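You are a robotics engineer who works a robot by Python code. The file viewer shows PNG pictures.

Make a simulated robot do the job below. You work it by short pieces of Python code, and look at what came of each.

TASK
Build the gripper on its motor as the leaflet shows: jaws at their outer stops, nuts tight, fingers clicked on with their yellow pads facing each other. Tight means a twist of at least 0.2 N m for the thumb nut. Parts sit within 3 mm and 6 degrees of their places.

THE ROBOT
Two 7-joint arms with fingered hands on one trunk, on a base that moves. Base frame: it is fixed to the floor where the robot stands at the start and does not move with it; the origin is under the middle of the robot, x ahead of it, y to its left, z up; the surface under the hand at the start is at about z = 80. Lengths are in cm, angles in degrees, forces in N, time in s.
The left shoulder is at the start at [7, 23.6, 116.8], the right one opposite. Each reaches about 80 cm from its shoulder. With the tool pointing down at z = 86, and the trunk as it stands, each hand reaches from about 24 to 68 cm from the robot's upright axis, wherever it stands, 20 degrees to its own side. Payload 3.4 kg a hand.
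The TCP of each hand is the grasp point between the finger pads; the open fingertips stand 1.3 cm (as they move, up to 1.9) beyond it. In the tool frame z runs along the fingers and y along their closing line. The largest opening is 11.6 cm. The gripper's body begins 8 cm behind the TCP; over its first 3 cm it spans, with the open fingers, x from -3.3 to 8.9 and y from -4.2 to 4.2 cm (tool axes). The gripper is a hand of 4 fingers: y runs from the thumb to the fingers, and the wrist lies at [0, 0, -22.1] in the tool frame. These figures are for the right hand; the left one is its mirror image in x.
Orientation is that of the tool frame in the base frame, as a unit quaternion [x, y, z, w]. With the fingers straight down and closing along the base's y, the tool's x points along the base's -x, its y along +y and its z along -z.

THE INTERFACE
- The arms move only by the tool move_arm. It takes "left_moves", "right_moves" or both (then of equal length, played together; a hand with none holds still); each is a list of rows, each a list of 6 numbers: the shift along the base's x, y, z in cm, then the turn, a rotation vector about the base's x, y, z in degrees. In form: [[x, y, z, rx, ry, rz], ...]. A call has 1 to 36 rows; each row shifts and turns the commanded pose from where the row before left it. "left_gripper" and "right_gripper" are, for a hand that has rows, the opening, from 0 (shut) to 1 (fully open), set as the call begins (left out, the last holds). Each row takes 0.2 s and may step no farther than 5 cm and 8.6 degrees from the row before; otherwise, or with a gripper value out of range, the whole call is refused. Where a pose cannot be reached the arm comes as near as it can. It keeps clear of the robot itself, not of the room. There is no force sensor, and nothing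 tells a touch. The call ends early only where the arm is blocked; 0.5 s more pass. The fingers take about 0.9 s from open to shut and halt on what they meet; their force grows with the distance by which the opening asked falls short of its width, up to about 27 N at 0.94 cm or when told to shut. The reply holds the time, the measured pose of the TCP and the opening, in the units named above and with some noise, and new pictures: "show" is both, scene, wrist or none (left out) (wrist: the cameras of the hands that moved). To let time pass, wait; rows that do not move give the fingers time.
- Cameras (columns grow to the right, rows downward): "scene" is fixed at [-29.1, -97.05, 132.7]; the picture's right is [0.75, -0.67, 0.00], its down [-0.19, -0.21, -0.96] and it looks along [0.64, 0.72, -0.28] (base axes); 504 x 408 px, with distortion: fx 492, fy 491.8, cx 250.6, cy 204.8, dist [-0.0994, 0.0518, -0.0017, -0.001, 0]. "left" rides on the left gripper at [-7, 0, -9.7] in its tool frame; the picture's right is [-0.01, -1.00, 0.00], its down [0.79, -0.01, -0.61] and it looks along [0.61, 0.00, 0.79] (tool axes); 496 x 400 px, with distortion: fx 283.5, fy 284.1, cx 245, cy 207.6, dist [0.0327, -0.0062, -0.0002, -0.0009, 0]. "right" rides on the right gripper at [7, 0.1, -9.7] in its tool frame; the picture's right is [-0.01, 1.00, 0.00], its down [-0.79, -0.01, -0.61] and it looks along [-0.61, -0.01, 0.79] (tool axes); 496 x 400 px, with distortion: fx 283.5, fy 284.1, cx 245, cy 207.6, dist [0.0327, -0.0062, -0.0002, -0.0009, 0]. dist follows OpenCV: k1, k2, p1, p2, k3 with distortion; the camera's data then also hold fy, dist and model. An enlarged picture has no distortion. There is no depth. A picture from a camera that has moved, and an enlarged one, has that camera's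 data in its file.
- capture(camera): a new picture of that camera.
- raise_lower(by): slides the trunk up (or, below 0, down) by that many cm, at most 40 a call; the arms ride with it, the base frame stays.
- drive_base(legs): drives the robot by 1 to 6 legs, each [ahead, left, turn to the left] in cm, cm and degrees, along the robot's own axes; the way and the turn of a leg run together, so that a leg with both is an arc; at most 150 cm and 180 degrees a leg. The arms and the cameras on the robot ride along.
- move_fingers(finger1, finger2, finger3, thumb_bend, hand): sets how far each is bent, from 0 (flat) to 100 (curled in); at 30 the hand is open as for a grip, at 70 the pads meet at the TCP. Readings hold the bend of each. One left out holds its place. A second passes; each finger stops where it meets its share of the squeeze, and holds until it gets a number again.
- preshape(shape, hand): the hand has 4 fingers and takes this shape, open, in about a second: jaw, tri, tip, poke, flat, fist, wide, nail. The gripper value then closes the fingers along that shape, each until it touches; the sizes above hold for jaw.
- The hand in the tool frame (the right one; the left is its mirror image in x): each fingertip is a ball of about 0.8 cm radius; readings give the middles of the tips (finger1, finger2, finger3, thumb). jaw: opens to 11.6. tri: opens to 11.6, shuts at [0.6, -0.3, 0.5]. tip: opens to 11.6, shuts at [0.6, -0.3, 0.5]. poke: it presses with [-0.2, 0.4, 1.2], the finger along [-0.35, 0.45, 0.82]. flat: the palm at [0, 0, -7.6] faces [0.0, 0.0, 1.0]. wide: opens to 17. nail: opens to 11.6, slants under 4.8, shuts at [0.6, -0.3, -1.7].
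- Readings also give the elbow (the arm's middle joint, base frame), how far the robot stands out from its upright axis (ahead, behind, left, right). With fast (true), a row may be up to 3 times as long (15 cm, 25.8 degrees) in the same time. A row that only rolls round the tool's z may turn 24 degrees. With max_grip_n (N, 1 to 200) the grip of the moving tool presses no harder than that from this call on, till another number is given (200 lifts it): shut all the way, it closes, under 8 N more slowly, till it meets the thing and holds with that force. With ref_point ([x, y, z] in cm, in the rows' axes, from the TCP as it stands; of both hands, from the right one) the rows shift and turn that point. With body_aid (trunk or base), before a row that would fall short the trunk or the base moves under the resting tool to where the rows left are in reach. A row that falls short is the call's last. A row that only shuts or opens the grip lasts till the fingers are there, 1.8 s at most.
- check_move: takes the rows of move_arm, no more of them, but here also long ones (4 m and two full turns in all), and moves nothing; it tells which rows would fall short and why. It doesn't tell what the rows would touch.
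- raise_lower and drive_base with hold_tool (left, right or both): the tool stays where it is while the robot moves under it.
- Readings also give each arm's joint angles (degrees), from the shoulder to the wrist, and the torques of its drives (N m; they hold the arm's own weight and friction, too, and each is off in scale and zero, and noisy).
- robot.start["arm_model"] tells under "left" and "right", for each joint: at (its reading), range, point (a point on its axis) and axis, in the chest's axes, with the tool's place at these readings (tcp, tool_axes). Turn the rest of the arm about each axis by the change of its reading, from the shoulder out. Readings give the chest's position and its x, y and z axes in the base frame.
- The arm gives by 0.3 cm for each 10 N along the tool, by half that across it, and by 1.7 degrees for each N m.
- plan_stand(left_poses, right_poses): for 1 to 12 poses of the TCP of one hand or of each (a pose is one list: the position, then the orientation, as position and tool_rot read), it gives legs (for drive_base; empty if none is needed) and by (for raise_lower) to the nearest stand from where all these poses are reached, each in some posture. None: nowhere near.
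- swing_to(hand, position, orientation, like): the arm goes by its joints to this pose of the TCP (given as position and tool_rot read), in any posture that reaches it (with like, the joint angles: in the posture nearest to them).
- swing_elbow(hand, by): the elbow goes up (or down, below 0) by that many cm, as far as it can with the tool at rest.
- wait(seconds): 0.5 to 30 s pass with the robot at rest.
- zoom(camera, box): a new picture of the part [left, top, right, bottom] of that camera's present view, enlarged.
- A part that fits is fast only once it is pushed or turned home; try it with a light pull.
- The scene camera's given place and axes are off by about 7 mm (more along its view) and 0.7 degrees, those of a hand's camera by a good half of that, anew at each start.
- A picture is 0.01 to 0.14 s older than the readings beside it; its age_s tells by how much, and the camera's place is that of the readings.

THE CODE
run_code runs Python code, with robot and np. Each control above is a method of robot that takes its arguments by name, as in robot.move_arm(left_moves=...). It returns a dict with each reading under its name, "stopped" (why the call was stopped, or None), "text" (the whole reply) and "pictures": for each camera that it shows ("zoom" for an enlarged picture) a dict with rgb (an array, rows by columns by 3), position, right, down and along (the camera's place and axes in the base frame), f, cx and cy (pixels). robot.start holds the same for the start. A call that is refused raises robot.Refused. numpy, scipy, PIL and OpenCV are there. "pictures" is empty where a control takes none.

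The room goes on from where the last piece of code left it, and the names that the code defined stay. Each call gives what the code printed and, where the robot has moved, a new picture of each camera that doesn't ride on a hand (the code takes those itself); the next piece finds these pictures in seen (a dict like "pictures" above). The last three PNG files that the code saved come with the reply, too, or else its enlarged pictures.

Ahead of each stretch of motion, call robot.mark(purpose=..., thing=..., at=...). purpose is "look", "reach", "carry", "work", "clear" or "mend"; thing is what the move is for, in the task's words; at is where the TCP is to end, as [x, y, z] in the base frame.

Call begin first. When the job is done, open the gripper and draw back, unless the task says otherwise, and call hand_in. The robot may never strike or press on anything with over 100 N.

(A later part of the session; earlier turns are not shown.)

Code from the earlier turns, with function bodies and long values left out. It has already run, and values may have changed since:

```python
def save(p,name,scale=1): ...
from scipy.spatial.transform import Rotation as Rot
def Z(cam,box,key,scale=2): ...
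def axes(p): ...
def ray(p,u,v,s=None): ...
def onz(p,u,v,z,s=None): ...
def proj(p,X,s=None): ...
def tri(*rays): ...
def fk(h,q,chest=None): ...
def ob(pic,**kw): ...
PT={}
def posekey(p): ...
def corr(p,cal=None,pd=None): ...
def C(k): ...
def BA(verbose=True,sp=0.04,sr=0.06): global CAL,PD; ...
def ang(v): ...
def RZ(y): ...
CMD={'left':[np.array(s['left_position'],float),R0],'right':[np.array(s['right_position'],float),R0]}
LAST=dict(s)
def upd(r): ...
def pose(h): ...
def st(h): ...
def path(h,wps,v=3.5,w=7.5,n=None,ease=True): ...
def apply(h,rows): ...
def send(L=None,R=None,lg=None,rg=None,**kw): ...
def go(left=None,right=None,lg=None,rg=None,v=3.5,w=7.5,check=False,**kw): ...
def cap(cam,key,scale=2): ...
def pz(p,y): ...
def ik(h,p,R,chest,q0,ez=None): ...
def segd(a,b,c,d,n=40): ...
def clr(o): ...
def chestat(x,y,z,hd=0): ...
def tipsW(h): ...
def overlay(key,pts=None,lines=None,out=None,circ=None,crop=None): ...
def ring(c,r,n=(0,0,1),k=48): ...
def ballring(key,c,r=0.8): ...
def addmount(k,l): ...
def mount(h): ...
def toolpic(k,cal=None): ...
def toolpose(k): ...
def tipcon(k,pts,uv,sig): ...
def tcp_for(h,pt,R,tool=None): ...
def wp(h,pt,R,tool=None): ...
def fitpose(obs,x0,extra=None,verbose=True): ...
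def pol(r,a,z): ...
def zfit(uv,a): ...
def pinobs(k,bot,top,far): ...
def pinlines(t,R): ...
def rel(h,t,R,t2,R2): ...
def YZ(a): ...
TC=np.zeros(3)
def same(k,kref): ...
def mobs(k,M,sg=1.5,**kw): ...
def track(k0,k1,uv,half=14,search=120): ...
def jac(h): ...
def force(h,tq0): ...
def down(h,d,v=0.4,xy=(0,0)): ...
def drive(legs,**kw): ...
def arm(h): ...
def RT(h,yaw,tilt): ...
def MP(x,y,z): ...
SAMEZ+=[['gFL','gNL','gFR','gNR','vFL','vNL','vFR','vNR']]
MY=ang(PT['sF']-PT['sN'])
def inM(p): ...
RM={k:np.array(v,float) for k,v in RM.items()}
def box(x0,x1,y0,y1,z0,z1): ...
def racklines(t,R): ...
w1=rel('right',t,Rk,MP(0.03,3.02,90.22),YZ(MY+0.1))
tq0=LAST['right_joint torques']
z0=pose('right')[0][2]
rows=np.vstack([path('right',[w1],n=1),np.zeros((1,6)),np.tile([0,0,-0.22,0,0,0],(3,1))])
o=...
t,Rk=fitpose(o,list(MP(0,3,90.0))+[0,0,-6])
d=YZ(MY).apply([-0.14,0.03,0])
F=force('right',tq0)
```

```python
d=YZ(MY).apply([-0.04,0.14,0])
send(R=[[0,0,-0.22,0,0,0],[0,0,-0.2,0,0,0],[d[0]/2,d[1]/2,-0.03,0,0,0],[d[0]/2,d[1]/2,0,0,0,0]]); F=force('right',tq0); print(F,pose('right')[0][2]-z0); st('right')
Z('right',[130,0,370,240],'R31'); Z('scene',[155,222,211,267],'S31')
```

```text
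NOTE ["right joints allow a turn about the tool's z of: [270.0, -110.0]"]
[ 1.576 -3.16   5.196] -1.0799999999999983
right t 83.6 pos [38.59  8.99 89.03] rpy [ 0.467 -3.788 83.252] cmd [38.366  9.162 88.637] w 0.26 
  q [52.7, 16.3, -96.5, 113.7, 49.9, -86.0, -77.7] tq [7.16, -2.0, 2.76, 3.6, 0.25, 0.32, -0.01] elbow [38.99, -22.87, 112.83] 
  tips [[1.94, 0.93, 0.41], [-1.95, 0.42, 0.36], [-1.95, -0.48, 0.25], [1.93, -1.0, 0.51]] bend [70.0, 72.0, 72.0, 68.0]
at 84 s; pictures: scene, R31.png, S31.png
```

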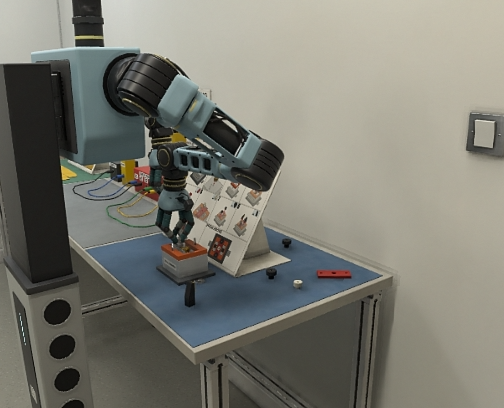

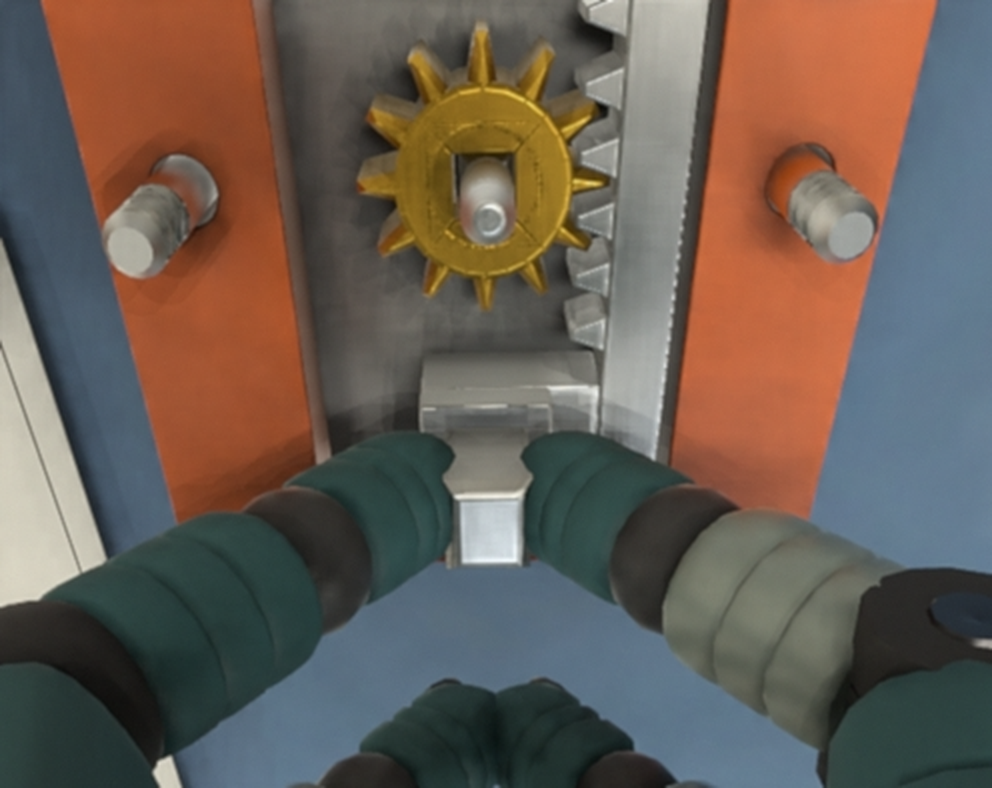

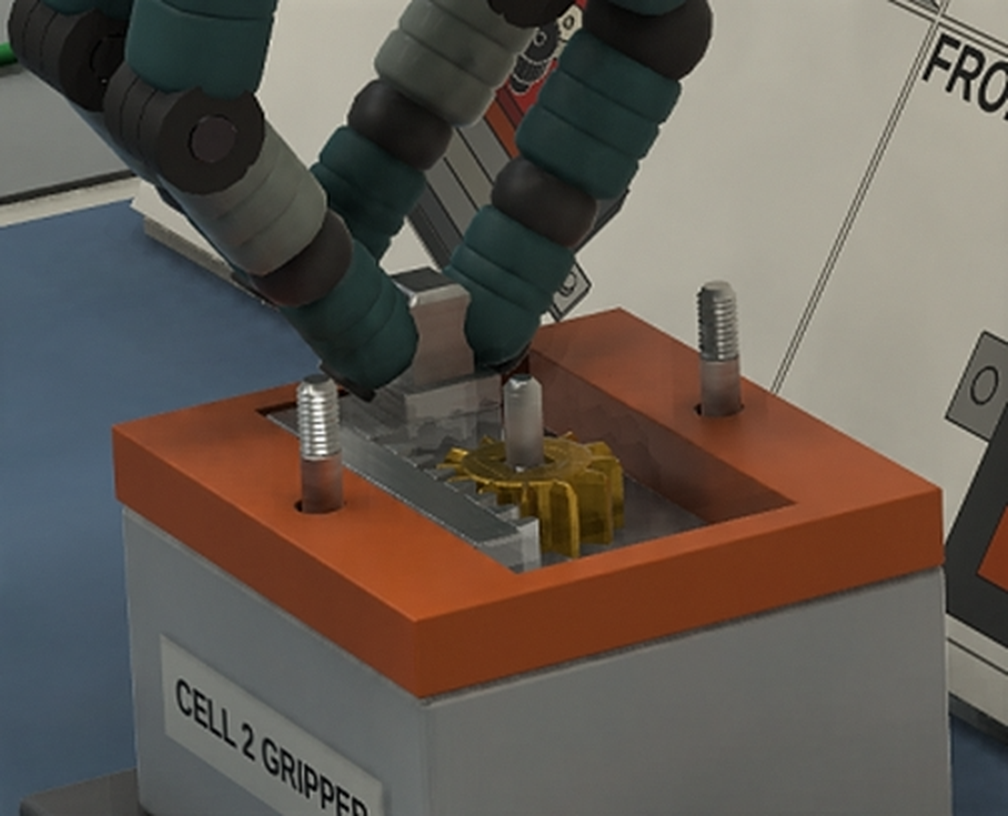

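```python
robot.mark(purpose='clear',thing='first jaw',at=[40,-17,93])
c0,Rc=CMD['right']
rows=np.vstack([[[0,0,0.1,0,0,0],[0,0,0.1,0,0,0],[0,0,0.1,0,0,0]],[[0,0,0.8,0,0,0],[0,0,1.6,0,0,0]]])
send(R=rows,rg=0.3)
Z('right',[130,0,370,240],'R32'); addmount('R32',LAST)
robot.mark(purpose='carry',thing='second jaw (rack)',at=[37.6,-0.9,89.0])
Rl=RT('left',MY+90,6)
Rw=[wp('right',[39,3,94.5],RZ(86),TC),wp('right',[40,-10,94],RZ(86),TC),wp('right',[41,-18,93],RZ(88),TC)]
Lw=[wp('left',[43,21,95.5],RT('left',84,9)),wp('left',[39,11,94],Rl),wp('left',MP(0,-3.05,92.6),Rl)]
if 'every row is in reach' in go(Lw,Rw,check=True):
    go(Lw,Rw,v=3,rg=0.5); st('left'); st('right')
    Z('left',[130,0,370,240],'L33');addmount('L33',LAST); Z('scene',[155,208,227,266],'S33'); Z('right',[190,240,340,375],'R33');addmount('R33',LAST)
```

```text
NOTE ["right joints allow a turn about the tool's z of: [270.0, -110.0]"]
10 rows: every row is in reach
left fingertips at the last pose, as now bent (base frame): [[37.0, 1.2, 92.8], [36.7, -2.6, 93.3], [37.7, -2.7, 93.3], [38.9, 1.0, 92.8]]
right fingertips at the last pose, as now bent (base frame): [[38.2, -19.9, 92.6], [38.5, -16.1, 92.6], [43.5, -16.3, 92.7], [43.4, -20.1, 92.6]]
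NOTE ["left joints allow a turn about the tool's z of: [290.0, -100.0]", "right joints allow a turn about the tool's z of: [290.0, -50.0]"]
left t 88.4 pos [37.63 -0.74 93.4 ] rpy [-0.17   6.324 83.982] cmd [37.734 -0.432 93.586] w 0.61 
  q [83.2, 5.5, -111.2, 115.4, -108.8, 67.8, 112.4] tq [8.53, 0.43, 5.27, 1.19, -0.26, -0.05, 0.16] elbow [48.49, 28.38, 124.77] 
  tips [[-1.81, 0.83, 0.43], [1.89, 0.72, 0.38], [1.96, -0.3, 0.31], [-1.87, -1.21, 0.46]] bend [70.0, 71.0, 73.0, 67.0]
right t 88.4 pos [ 41.02 -18.45  92.98] rpy [-0.401 -0.249 88.218] cmd [ 40.799 -17.929  92.999] w 5.76 
  q [59.1, 75.3, -90.7, 137.2, 61.3, -75.2, -116.4] tq [6.98, 3.94, 3.53, 2.7, -0.03, -0.03, -0.15] elbow [24.81, -42.68, 124.12] 
  tips [[1.87, 3.62, 0.41], [-1.89, 3.67, 0.5], [-1.89, -3.54, 0.45], [1.92, -3.7, 0.47]] bend [50.0, 50.0, 51.0, 50.0]
at 88 s; pictures: scene, L33.png, S33.png, R33.png
```

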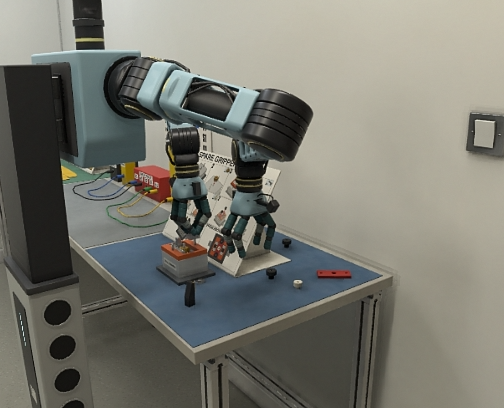

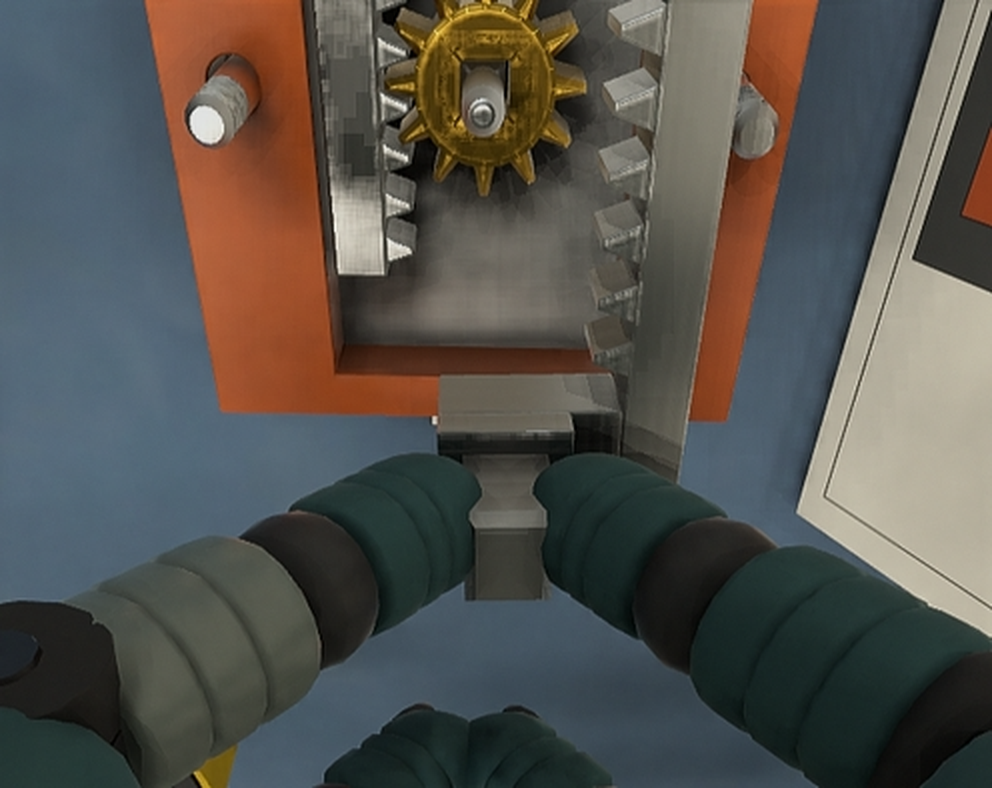

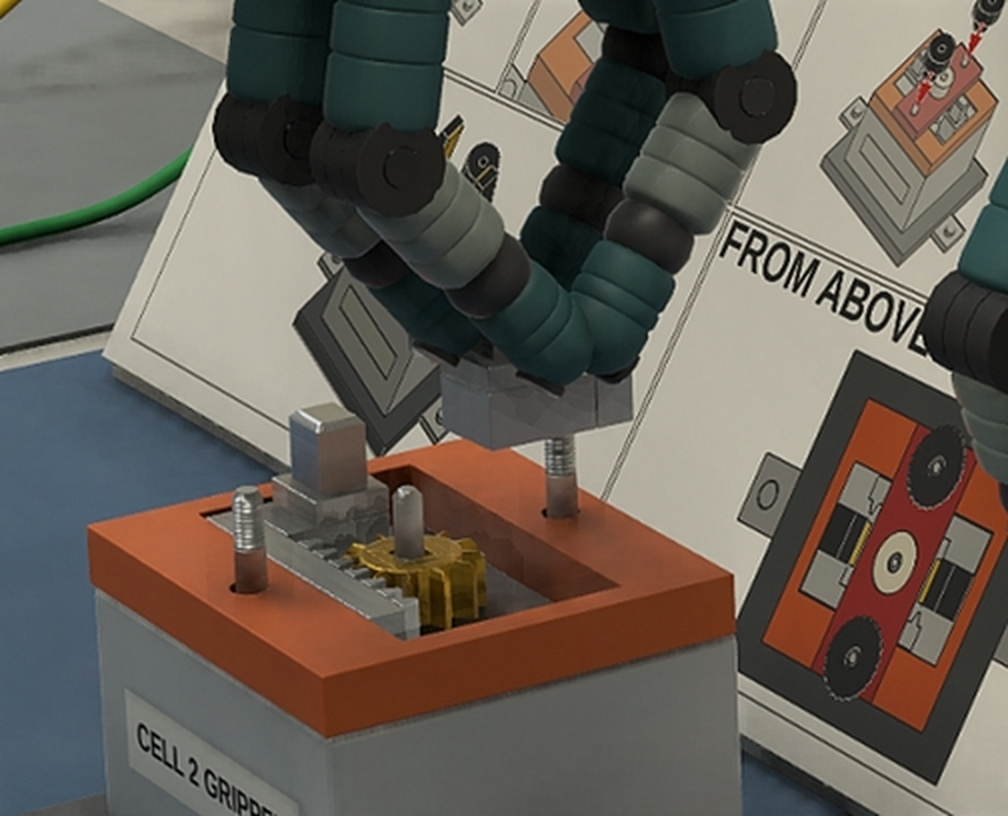

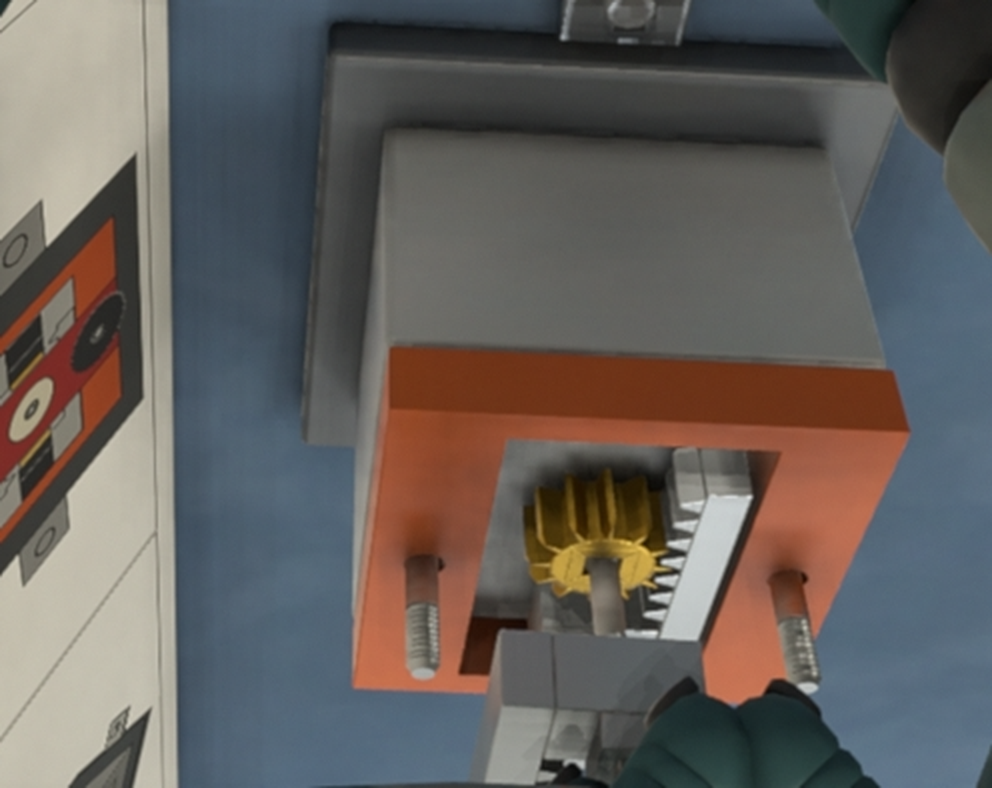

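```python
ob('L33',sN=(205,125,2),sh=(481,113,2),uNR=(334,374),kNR=(221,412),kFR=(727,421))
ob('R33',sF=(423,673,2),sN=(807,687,2.5),kFR=(388,408),kNR=(908,432),kFL=(355,687),uFR=(507,438),uNR=(781,452),uFL=(458,675))
ob('S33',sN=(246,491,2.5),sh=(405,490,2.5),kNL=(88,526),kNR=(327,677),kFR=(734,574),uNL=(200,512),uFL=(412,465),uFR=(621,585),uNR=(402,640))
SAMEZ+=[['kFL','kNR','kFR','uFL','uFR','uNR','gFL']]
BA(True,sp=.09,sr=.1)
for n in ['sF','sN','sh','uFL','uFR','uNR','kFR','kNR']: print(n,inM(PT[n]))
RM['phb']=np.array([.79,.89,-3.03]); RM['bib']=np.array([-1.47,.9,-3.03])
o=mobs('S33',RM,phb=(491,450),bb=(633,421),peb=(443,424))+mobs('R33',RM,bb=(499,630),bib=(553,634),phb=(700,641),bt=(503,706))
LA=dict(post=(508,562),pe=(437,433),pf=(573,432),peb=(441,375)); LB=dict(t0=(594,349),t1=(597,295),t2=(602,237),t3=(607,172),t4=(613,102),t5=(620,24))
o+=mobs('L33',RM,2,**LA)+mobs('L33',RM,3,**LB)
t,Rk=fitpose(o,list(MP(0,-3,93))+[0,0,174]); print(inM(t),(YZ(MY+180).inv()*Rk).as_euler('xyz',degrees=True))
print('pinion teeth',[inM(onz(C('L33'),*uv,86.82)) for uv in [(587,88),(484,196),(386,87)]])
print('rack1 tail',inM(onz(C('L33'),338,274,86.94)),inM(onz(C('L33'),387,275,86.94)))
overlay('L33',None,racklines(t,Rk))
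```

```text
cost 65.39145599843059 n 752
scene [-0.017 -0.217 -1.018  0.463  0.18   0.383] +- [0.184 0.165 0.192 0.067 0.079 0.062]
left [-0.013 -0.26   0.372 -0.018 -0.048 -0.504] +- [0.035 0.054 0.077 0.081 0.087 0.101]
right [-0.155  0.158 -0.1    0.129  0.055 -0.134] +- [0.046 0.054 0.077 0.076 0.093 0.084]
  big ('L18', 'nut2') [-0.277  3.263]
sF [ 3.279  0.002 89.037]
sN [-3.326 -0.009 89.026]
sh [-0.029  0.002 88.294]
uFL [ 2.237  4.055 87.114]
uFR [ 2.209 -4.076 87.116]
uNR [-2.364 -4.048 87.118]
kFR [ 4.229 -4.783 87.112]
kNR [-4.313 -4.774 87.113]
rms 1.24 sd [0.015 0.017 0.011 0.5   0.962 0.248]
[ 0.354 -3.173 93.395] [ 2.581 -1.735  1.058]
pinion teeth [array([ 1.428,  0.002, 86.82 ]), array([ 0.043, -1.394, 86.82 ]), array([-1.327, -0.032, 86.82 ])]
rack1 tail [-2.185 -2.512 86.94 ] [-1.431 -2.514 86.94 ]
at 88 s; pictures: L33_o.png
```

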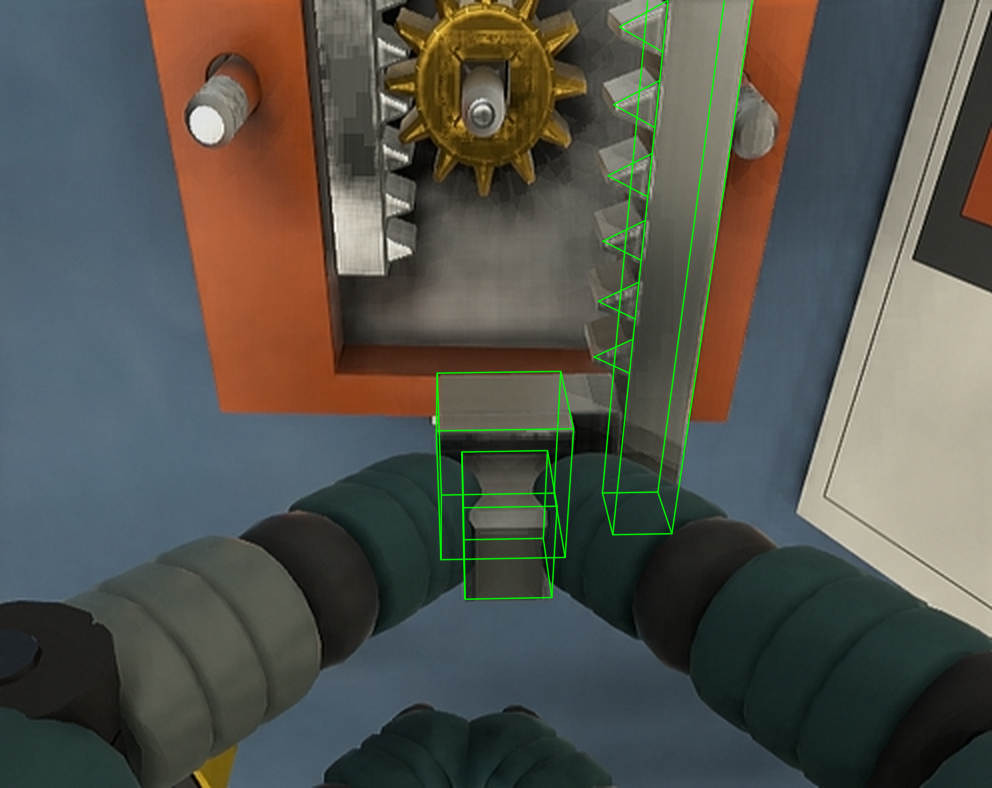

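```python
MC=(PT['sF']+PT['sN'])/2; MY=ang(PT['sF']-PT['sN'])
w1=rel('left',t,Rk,MP(-0.05,-3.07,90.5),YZ(MY+180)*Rot.from_euler('x',-0.3,degrees=True))
go(left=[(w1[0]+[0,0,1.3],w1[1]),w1],v=0.9,w=4); st('left')
Z('left',[130,0,370,240],'L34');addmount('L34',LAST); Z('scene',[162,220,218,265],'S34'); Z('right',[215,290,335,385],'R34'); same('R34','R33')
```

```text
NOTE ["left joints allow a turn about the tool's z of: [290.0, -100.0]"]
left t 89.9 pos [37.03 -0.55 90.61] rpy [-1.418  3.075 82.582] cmd [37.298 -0.279 90.599] w 0.61 
  q [80.7, 1.5, -114.9, 111.9, -111.8, 68.5, 113.3] tq [8.24, -0.28, 5.19, 1.5, -0.22, 0.01, 0.21] elbow [47.93, 26.62, 123.64] 
  tips [[-1.81, 0.83, 0.43], [1.89, 0.72, 0.38], [1.96, -0.3, 0.31], [-1.96, -1.08, 0.44]] bend [70.0, 71.0, 73.0, 67.0]
at 90 s; pictures: scene, L34.png, S34.png, R34.png
```

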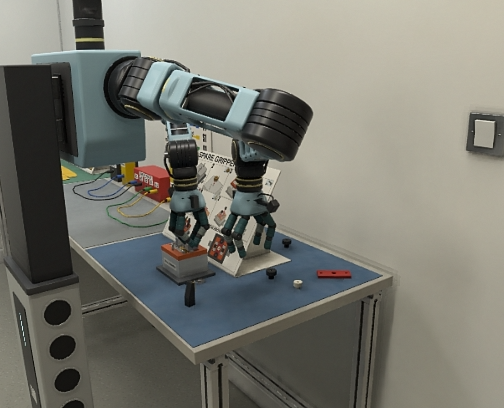

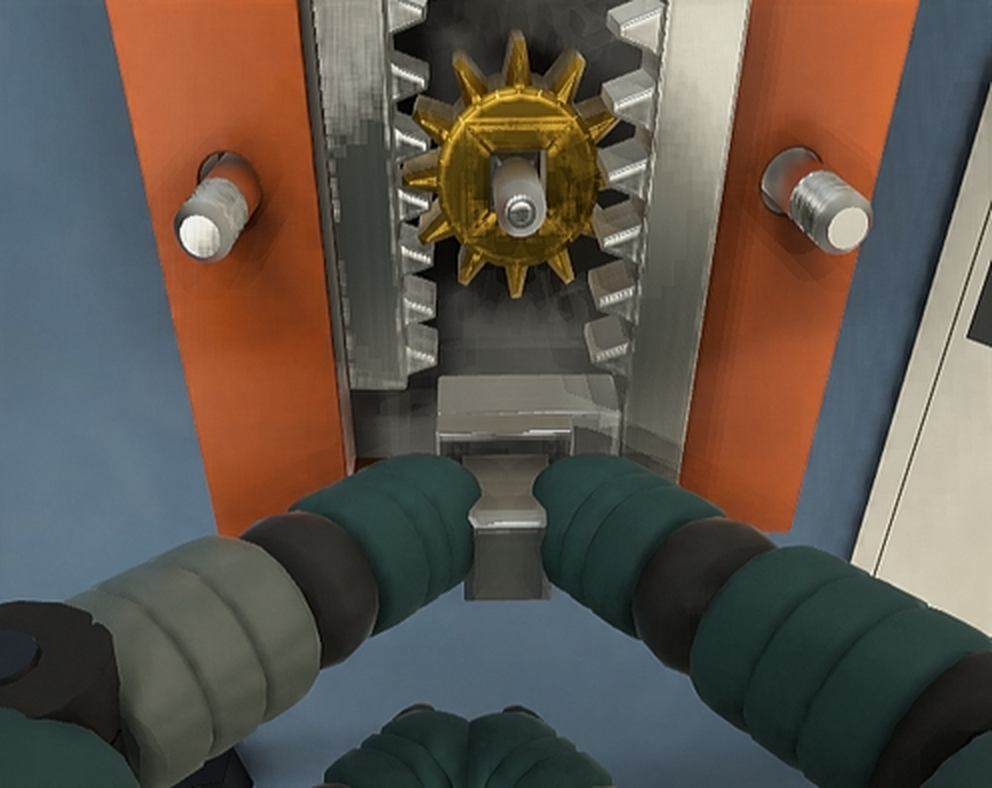

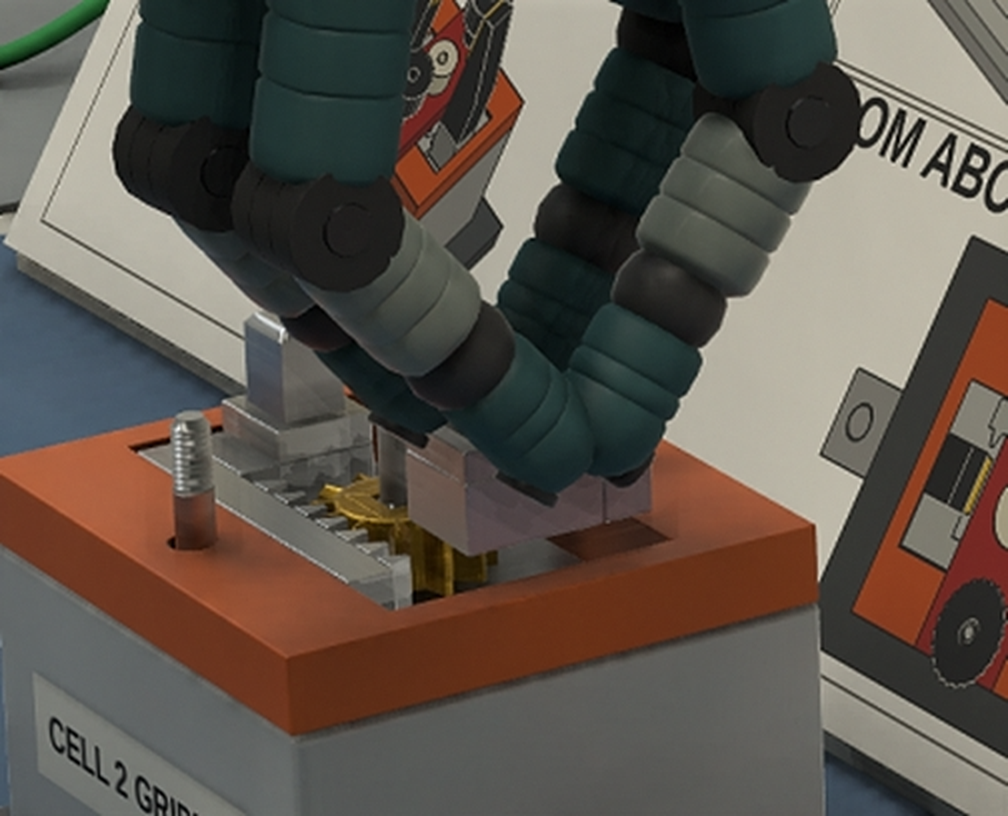

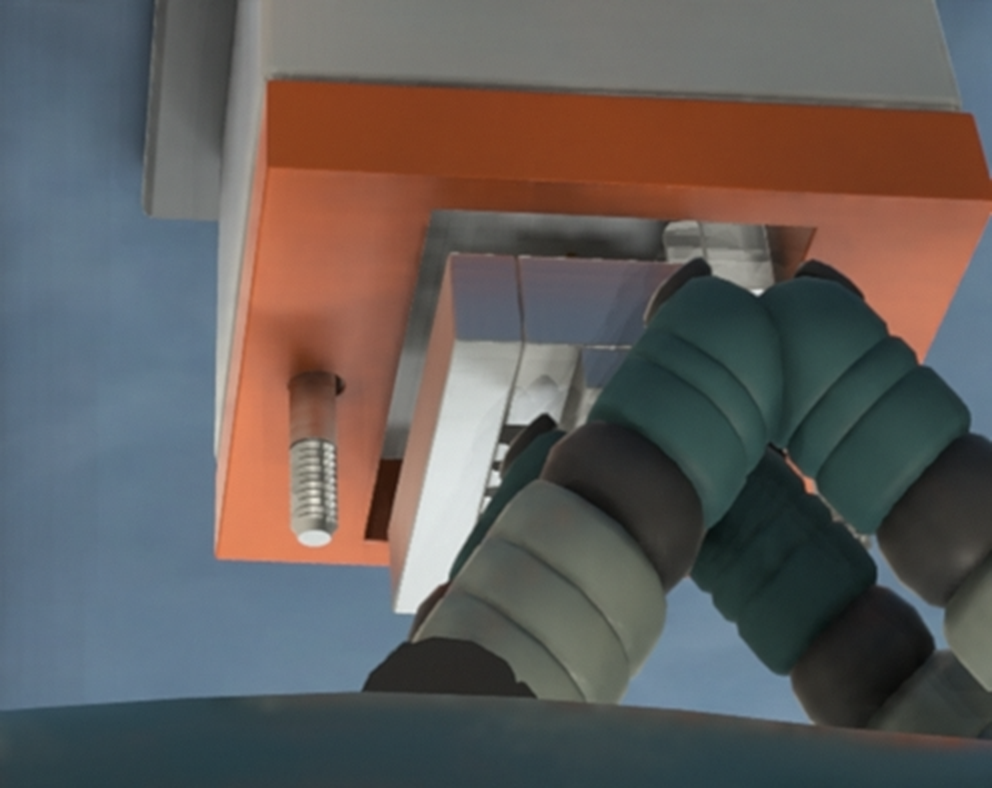

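```python
ob('L34',sN=(199,237,2),sF=(848,228,2),sh=(520,211,2),kNR=(220,534),kFR=(790,531))
ob('R34',sF=(315,538,2),kFR=(266,168),uFR=(432,209),uNR=(816,228),kFL=(217,558),uFL=(363,540))
BA(False,sp=.09,sr=.1)
o=mobs('S34',RM,phb=(471,556),bb=(651,513),peb=(408,516),bib=(606,523))+mobs('R34',RM,bb=(451,253),bib=(516,256),bt=(456,341),at=(396,613))
o+=mobs('L34',RM,2,post=(508,562),pe=(437,434),pf=(573,433),peb=(441,376))+mobs('L34',RM,4,**{k:(v[0],v[1]+4) for k,v in LB.items()})
t,Rk=fitpose(o,list(MP(0,-3,90.5))+[0,0,174]); print(inM(t),(YZ(MY+180).inv()*Rk).as_euler('xyz',degrees=True))
for n in ('bb','ab','peb'): print(n,inM(t+Rk.apply(RM[n])))
print('gap',inM(t+Rk.apply([-1.04,-1.495-.628*2.5,-3.03])))
print('pinion teeth',[inM(onz(C('L34'),*uv,86.82)) for uv in [(402,183),(516,298),(516,32)]])
for n in ['sF','sN','sh','uFL','uFR','uNR']: print(n,inM(PT[n]))
```

```text
rms 1.25 sd [0.014 0.011 0.011 0.467 0.287 0.235]
[-0.19  -2.997 90.602] [-0.516 -0.71  -0.133]
bb [ 2.02  -3.874 87.536]
ab [ 2.036  2.675 87.595]
peb [-1.015 -2.097 87.59 ]
gap [ 0.82   0.093 87.587]
pinion teeth [array([-1.344, -0.041, 86.82 ]), array([ 0.048, -1.404, 86.82 ]), array([-0.007,  1.448, 86.82 ])]
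sF [ 3.296 -0.001 89.041]
sN [-3.307 -0.002 89.032]
sh [-0.011  0.005 88.298]
uFL [ 2.26   4.057 87.116]
uFR [ 2.217 -4.079 87.117]
uNR [-2.357 -4.032 87.119]
at 90 s; pictures: none, as the robot has not moved
```

```python
d=YZ(MY).apply([0.12,-0.07,0])
send(L=[[d[0],d[1],-0.12,0,0,0],[0,0,-0.18,0,0,0]]); st('left')
Z('left',[130,0,370,240],'L35'); Z('right',[215,290,335,385],'R35'); same('R35','R33')
def tr(k0,k1,D,search=60,half=12,thr=.8):
    out={}
    for n,uv in D.items():
        q,sc=track(k0,k1,uv,half,search)
        if sc>thr: out[n]=tuple(q)
        else: print('lost',n,sc)
    return out
ob('L35',**{n:(*uv,2) for n,uv in tr('L34','L35',dict(sN=(199,237),sF=(848,228),sh=(520,211))).items()}); BA(False,sp=.09,sr=.1)
RR=tr('R34','R35',dict(bb=(451,253),bib=(516,256),bt=(456,341),at=(396,613)),search=40); print(RR)
o=mobs('R35',RM,**RR)+mobs('L35',RM,2,post=(508,562),pe=(437,434),pf=(573,433),peb=(441,376))+mobs('L35',RM,4,**{k:(v[0],v[1]+4) for k,v in LB.items()})
t,Rk=fitpose(o,list(MP(0,-3,90.3))+[0,0,174]); print(inM(t),(YZ(MY+180).inv()*Rk).as_euler('xyz',degrees=True))
for n in ('bb','ab','peb'): print(n,inM(t+Rk.apply(RM[n])))
```

```text
NOTE ["left joints allow a turn about the tool's z of: [290.0, -100.0]"]
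left t 90.6 pos [37.11 -0.69 90.07] rpy [-1.418  3.075 82.582] cmd [37.41  -0.361 90.299] w 0.61 
  q [80.3, 1.3, -115.2, 111.2, -112.1, 68.2, 113.0] tq [8.2, 0.1, 4.83, 0.36, -0.29, -0.01, 0.17] elbow [48.24, 26.73, 123.15] 
  tips [[-1.81, 0.83, 0.43], [1.89, 0.72, 0.38], [1.96, -0.3, 0.31], [-1.96, -1.08, 0.44]] bend [70.0, 71.0, 73.0, 67.0]
lost bb 0.6524577140808105
lost bib 0.6214064359664917
{'bt': (np.float64(448.0), np.float64(310.0)), 'at': (np.float64(386.0), np.float64(584.0))}
rms 1.02 sd [0.018 0.015 0.028 1.066 0.353 0.294]
[-0.106 -3.073 90.267] [-0.436  0.04  -0.125]
bb [ 2.144 -3.955 87.232]
ab [ 2.158  2.595 87.282]
peb [-0.892 -2.178 87.244]
at 91 s; pictures: scene, L35.png, R35.png
```

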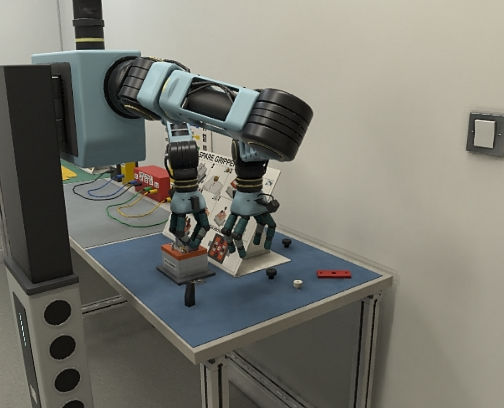

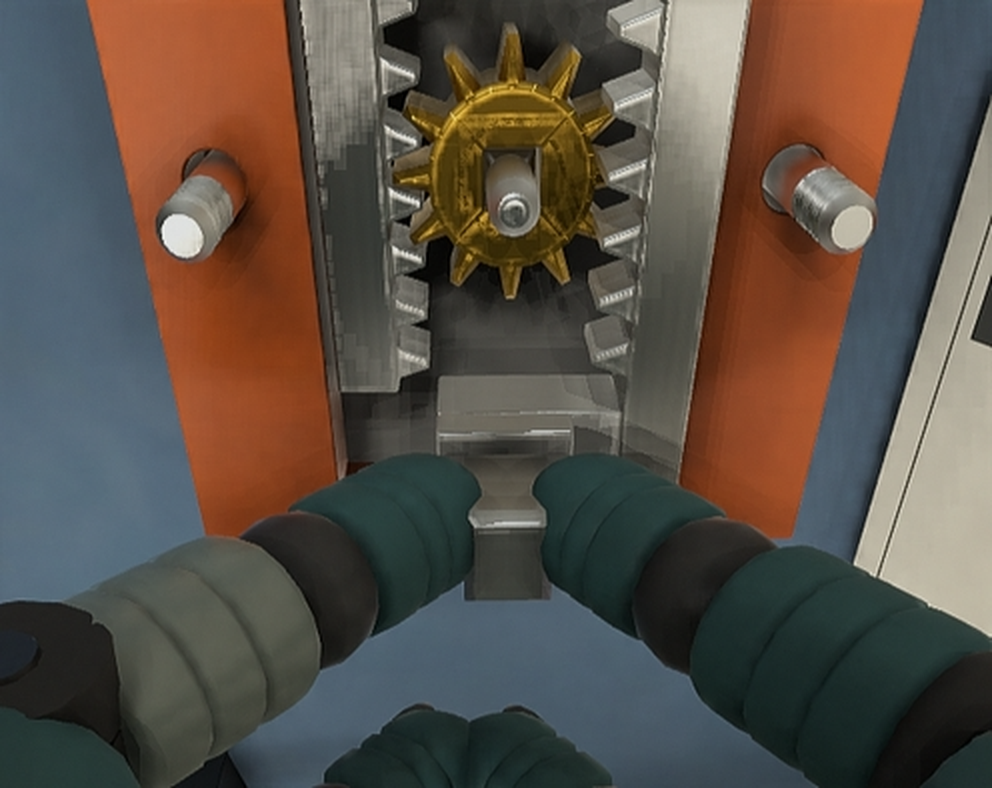

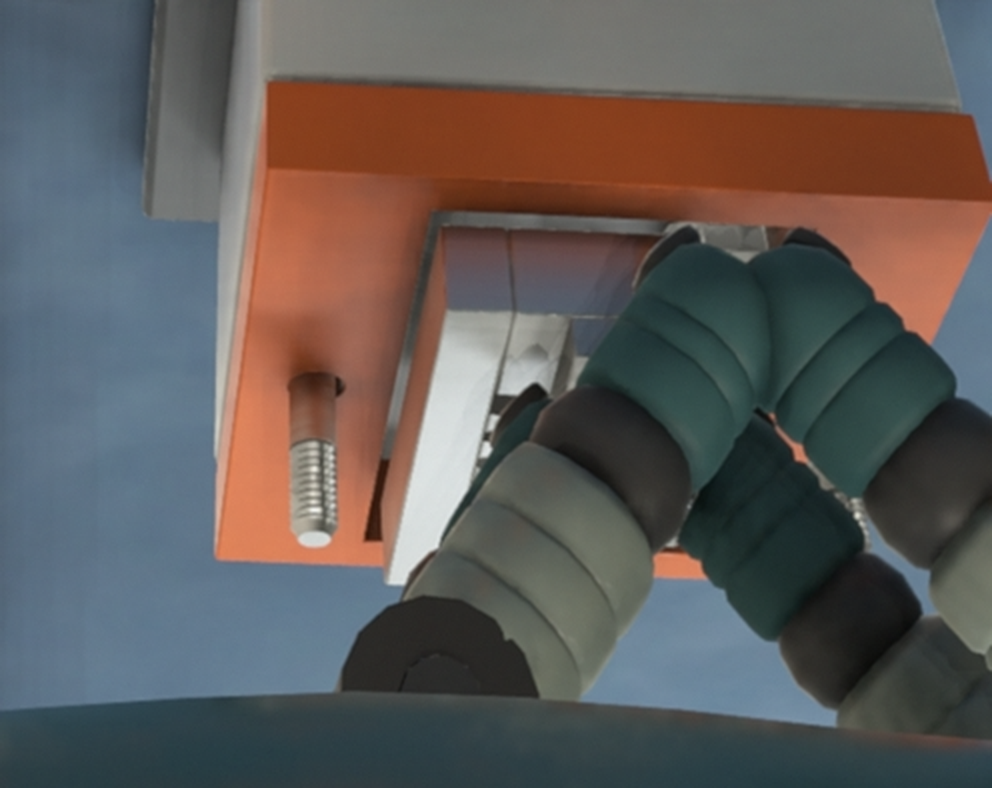

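```python
robot.mark(purpose='work',thing='second jaw into the frame, in mesh with the pinion',at=(pose('left')[0]+[0,0,-1.4]).tolist())
tq0=LAST['left_joint torques']; z0=pose('left')[0][2]
d=YZ(MY).apply([0.08,-0.02,0])
send(L=[[0,0,-0.2,0,0,0],[d[0]/2,d[1]/2,-0.12,0,0,0],[d[0]/2,d[1]/2,-0.1,0,0,0],[0,0,-0.2,0,0,0],[0,0,-0.2,0,0,0]]); print(force('left',tq0),pose('left')[0][2]-z0)
Z('left',[130,0,370,240],'L36'); Z('right',[215,290,335,385],'R36'); same('R36','R33')
```

```text
NOTE ["left joints allow a turn about the tool's z of: [290.0, -100.0]"]
[ 1.668 -1.066 -3.51 ] -0.8299999999999983
at 92 s; pictures: scene, L36.png, R36.png
```

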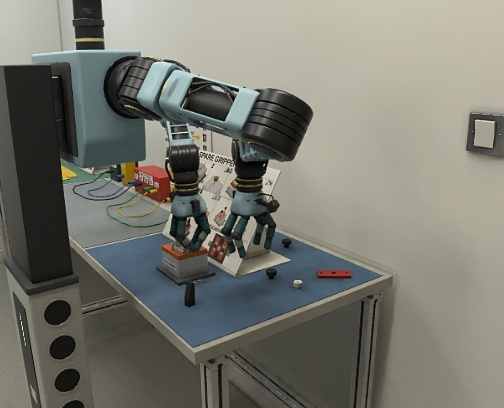

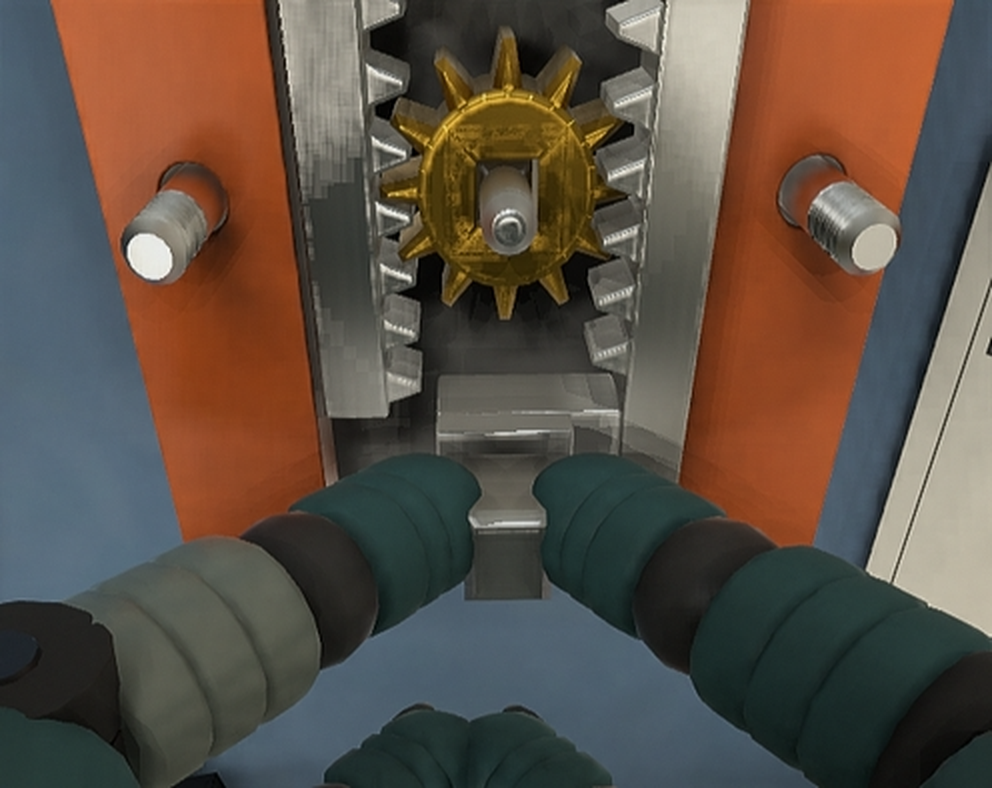

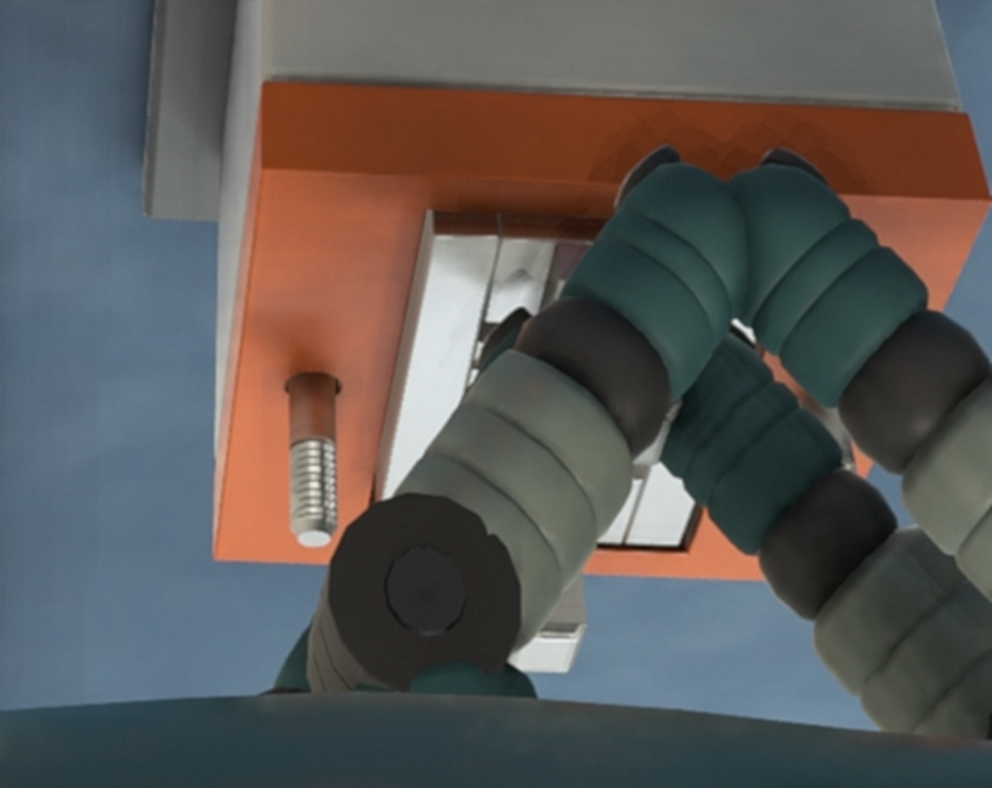

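```python
d=YZ(MY).apply([0,-0.1,0])
send(L=[[0,0,-0.22,0,0,0],[d[0]/2,d[1]/2,-0.2,0,0,0],[d[0]/2,d[1]/2,-0.12,0,0,0],[0,0,-0.08,0,0,0]]); print(force('left',tq0),pose('left')[0][2]-z0); st('left')
Z('left',[130,0,370,240],'L37'); Z('right',[215,290,335,385],'R37'); same('R37','R33')
```

```text
NOTE ["left joints allow a turn about the tool's z of: [290.0, -100.0]"]
[1.937 2.088 3.117] -1.259999999999991
left t 93.7 pos [37.23 -0.66 88.81] rpy [-1.555  2.743 82.744] cmd [37.477 -0.489 88.859] w 0.61 
  q [78.8, 0.5, -116.5, 108.9, -113.3, 67.4, 112.6] tq [7.43, -1.49, 4.15, 0.77, -0.23, -0.5, 0.08] elbow [48.01, 26.29, 122.83] 
  tips [[-1.85, 0.66, 0.3], [1.89, 0.72, 0.38], [1.96, -0.3, 0.31], [-1.74, -1.18, 0.39]] bend [71.0, 71.0, 73.0, 67.0]
at 94 s; pictures: scene, L37.png, R37.png
```

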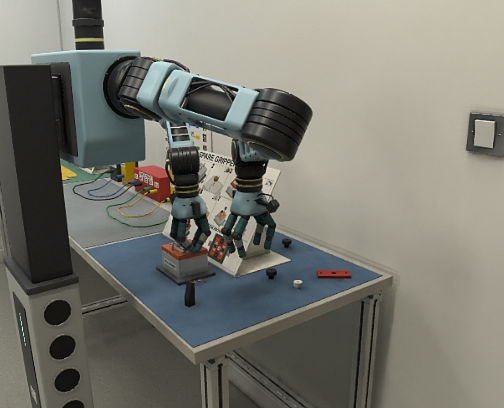

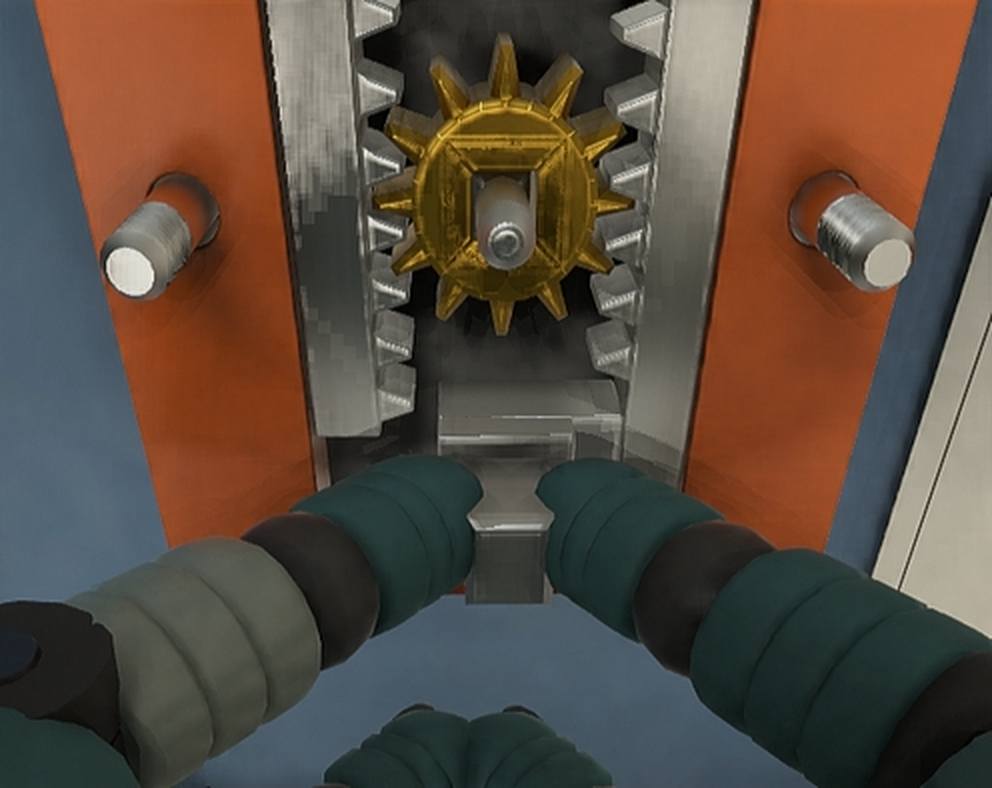

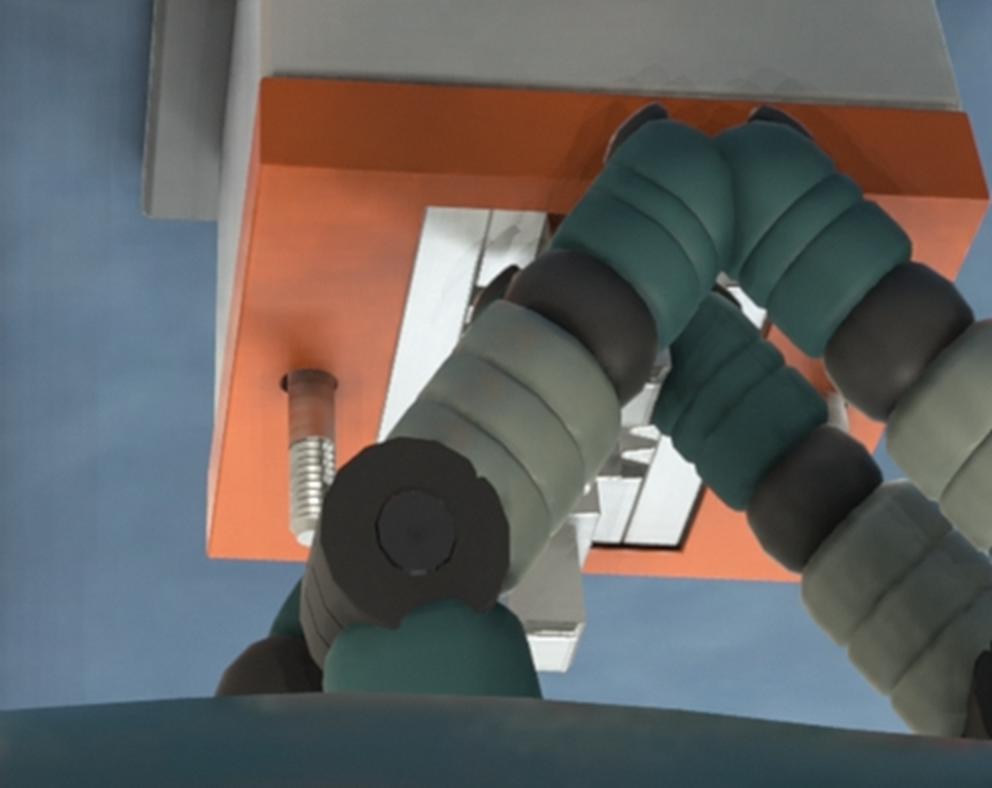

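```python
robot.mark(purpose='clear',thing='second jaw',at=[40,19,92.5])
rows=np.vstack([[[0,0,0.05,0,0,0],[0,0,0.1,0,0,0],[0,0,0.1,0,0,0]],[[0,0,0.9,0,0,0],[0,0,1.8,0,0,0]]])
send(L=rows,lg=0.3)
Z('left',[130,0,370,240],'L38'); addmount('L38',LAST)
bM=PT['bM']; BY=ang(PT['bM']-PT['bN']); print(bM,BY)
robot.mark(purpose='reach',thing='red bar',at=[bM[0],bM[1],81.35])
Lw=[wp('left',[38,5,93.5],RZ(84),TC),wp('left',[39.5,19,92.5],RZ(84),TC)]
Rw=[wp('right',[53,-23,91],RZ(20),TC),wp('right',[bM[0],bM[1],85],RZ(BY),TC)]
if 'every row is in reach' in go(Lw,Rw,check=True):
    go(Lw,Rw,v=3,w=8.2,lg=0.5,rg=0.46); st('left'); st('right')
    Z('right',[110,0,390,240],'R39');addmount('R39',LAST); Z('scene',[155,222,211,267],'S39'); Z('left',[160,270,300,383],'L39');addmount('L39',LAST)
```

```text
NOTE ["left joints allow a turn about the tool's z of: [290.0, -100.0]"]
[ 65.311 -24.215  80.751] -43.937764140818295
20 rows: every row is in reach
left fingertips at the last pose, as now bent (base frame): [[37.2, 21.2, 92.2], [36.8, 17.5, 92.2], [41.8, 16.9, 92.3], [42.3, 20.6, 92.2]]
right fingertips at the last pose, as now bent (base frame): [[66.4, -20.3, 84.7], [69.1, -23.0, 84.6], [64.1, -28.2, 84.7], [61.3, -25.7, 84.6]]
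NOTE ["left joints allow a turn about the tool's z of: [280.0, -80.0]", "right joints allow a turn about the tool's z of: [200.0, -150.0]"]
left t 101.0 pos [39.47 19.09 92.62] rpy [ 0.068  0.247 83.676] cmd [39.68  19.373 92.79 ] w 5.79 
  q [93.9, 42.4, -129.0, 139.4, -117.6, 64.7, 99.9] tq [7.57, -0.43, 3.43, 1.32, -0.18, 0.03, 0.15] elbow [44.38, 45.89, 128.95] 
  tips [[-1.98, 3.74, 0.43], [2.02, 3.71, 0.51], [1.84, -3.58, 0.45], [-1.73, -3.75, 0.51]] bend [50.0, 50.0, 50.0, 51.0]
right t 101.0 pos [ 65.19 -24.23  85.26] rpy [ -0.319  -0.128 -43.794] cmd [ 65.11  -24.144  84.999] w 5.26 
  q [59.7, 37.7, -79.5, 63.4, 71.8, -72.1, -23.7] tq [14.48, 2.23, 4.12, 2.36, 0.0, -0.11, -0.1] elbow [37.43, -32.45, 117.49] 
  tips [[1.86, 3.44, 0.38], [-1.93, 3.34, 0.44], [-1.84, -3.38, 0.49], [1.83, -3.38, 0.57]] bend [52.0, 52.0, 52.0, 52.0]
at 101 s; pictures: scene, R39.png, S39.png, L39.png
```

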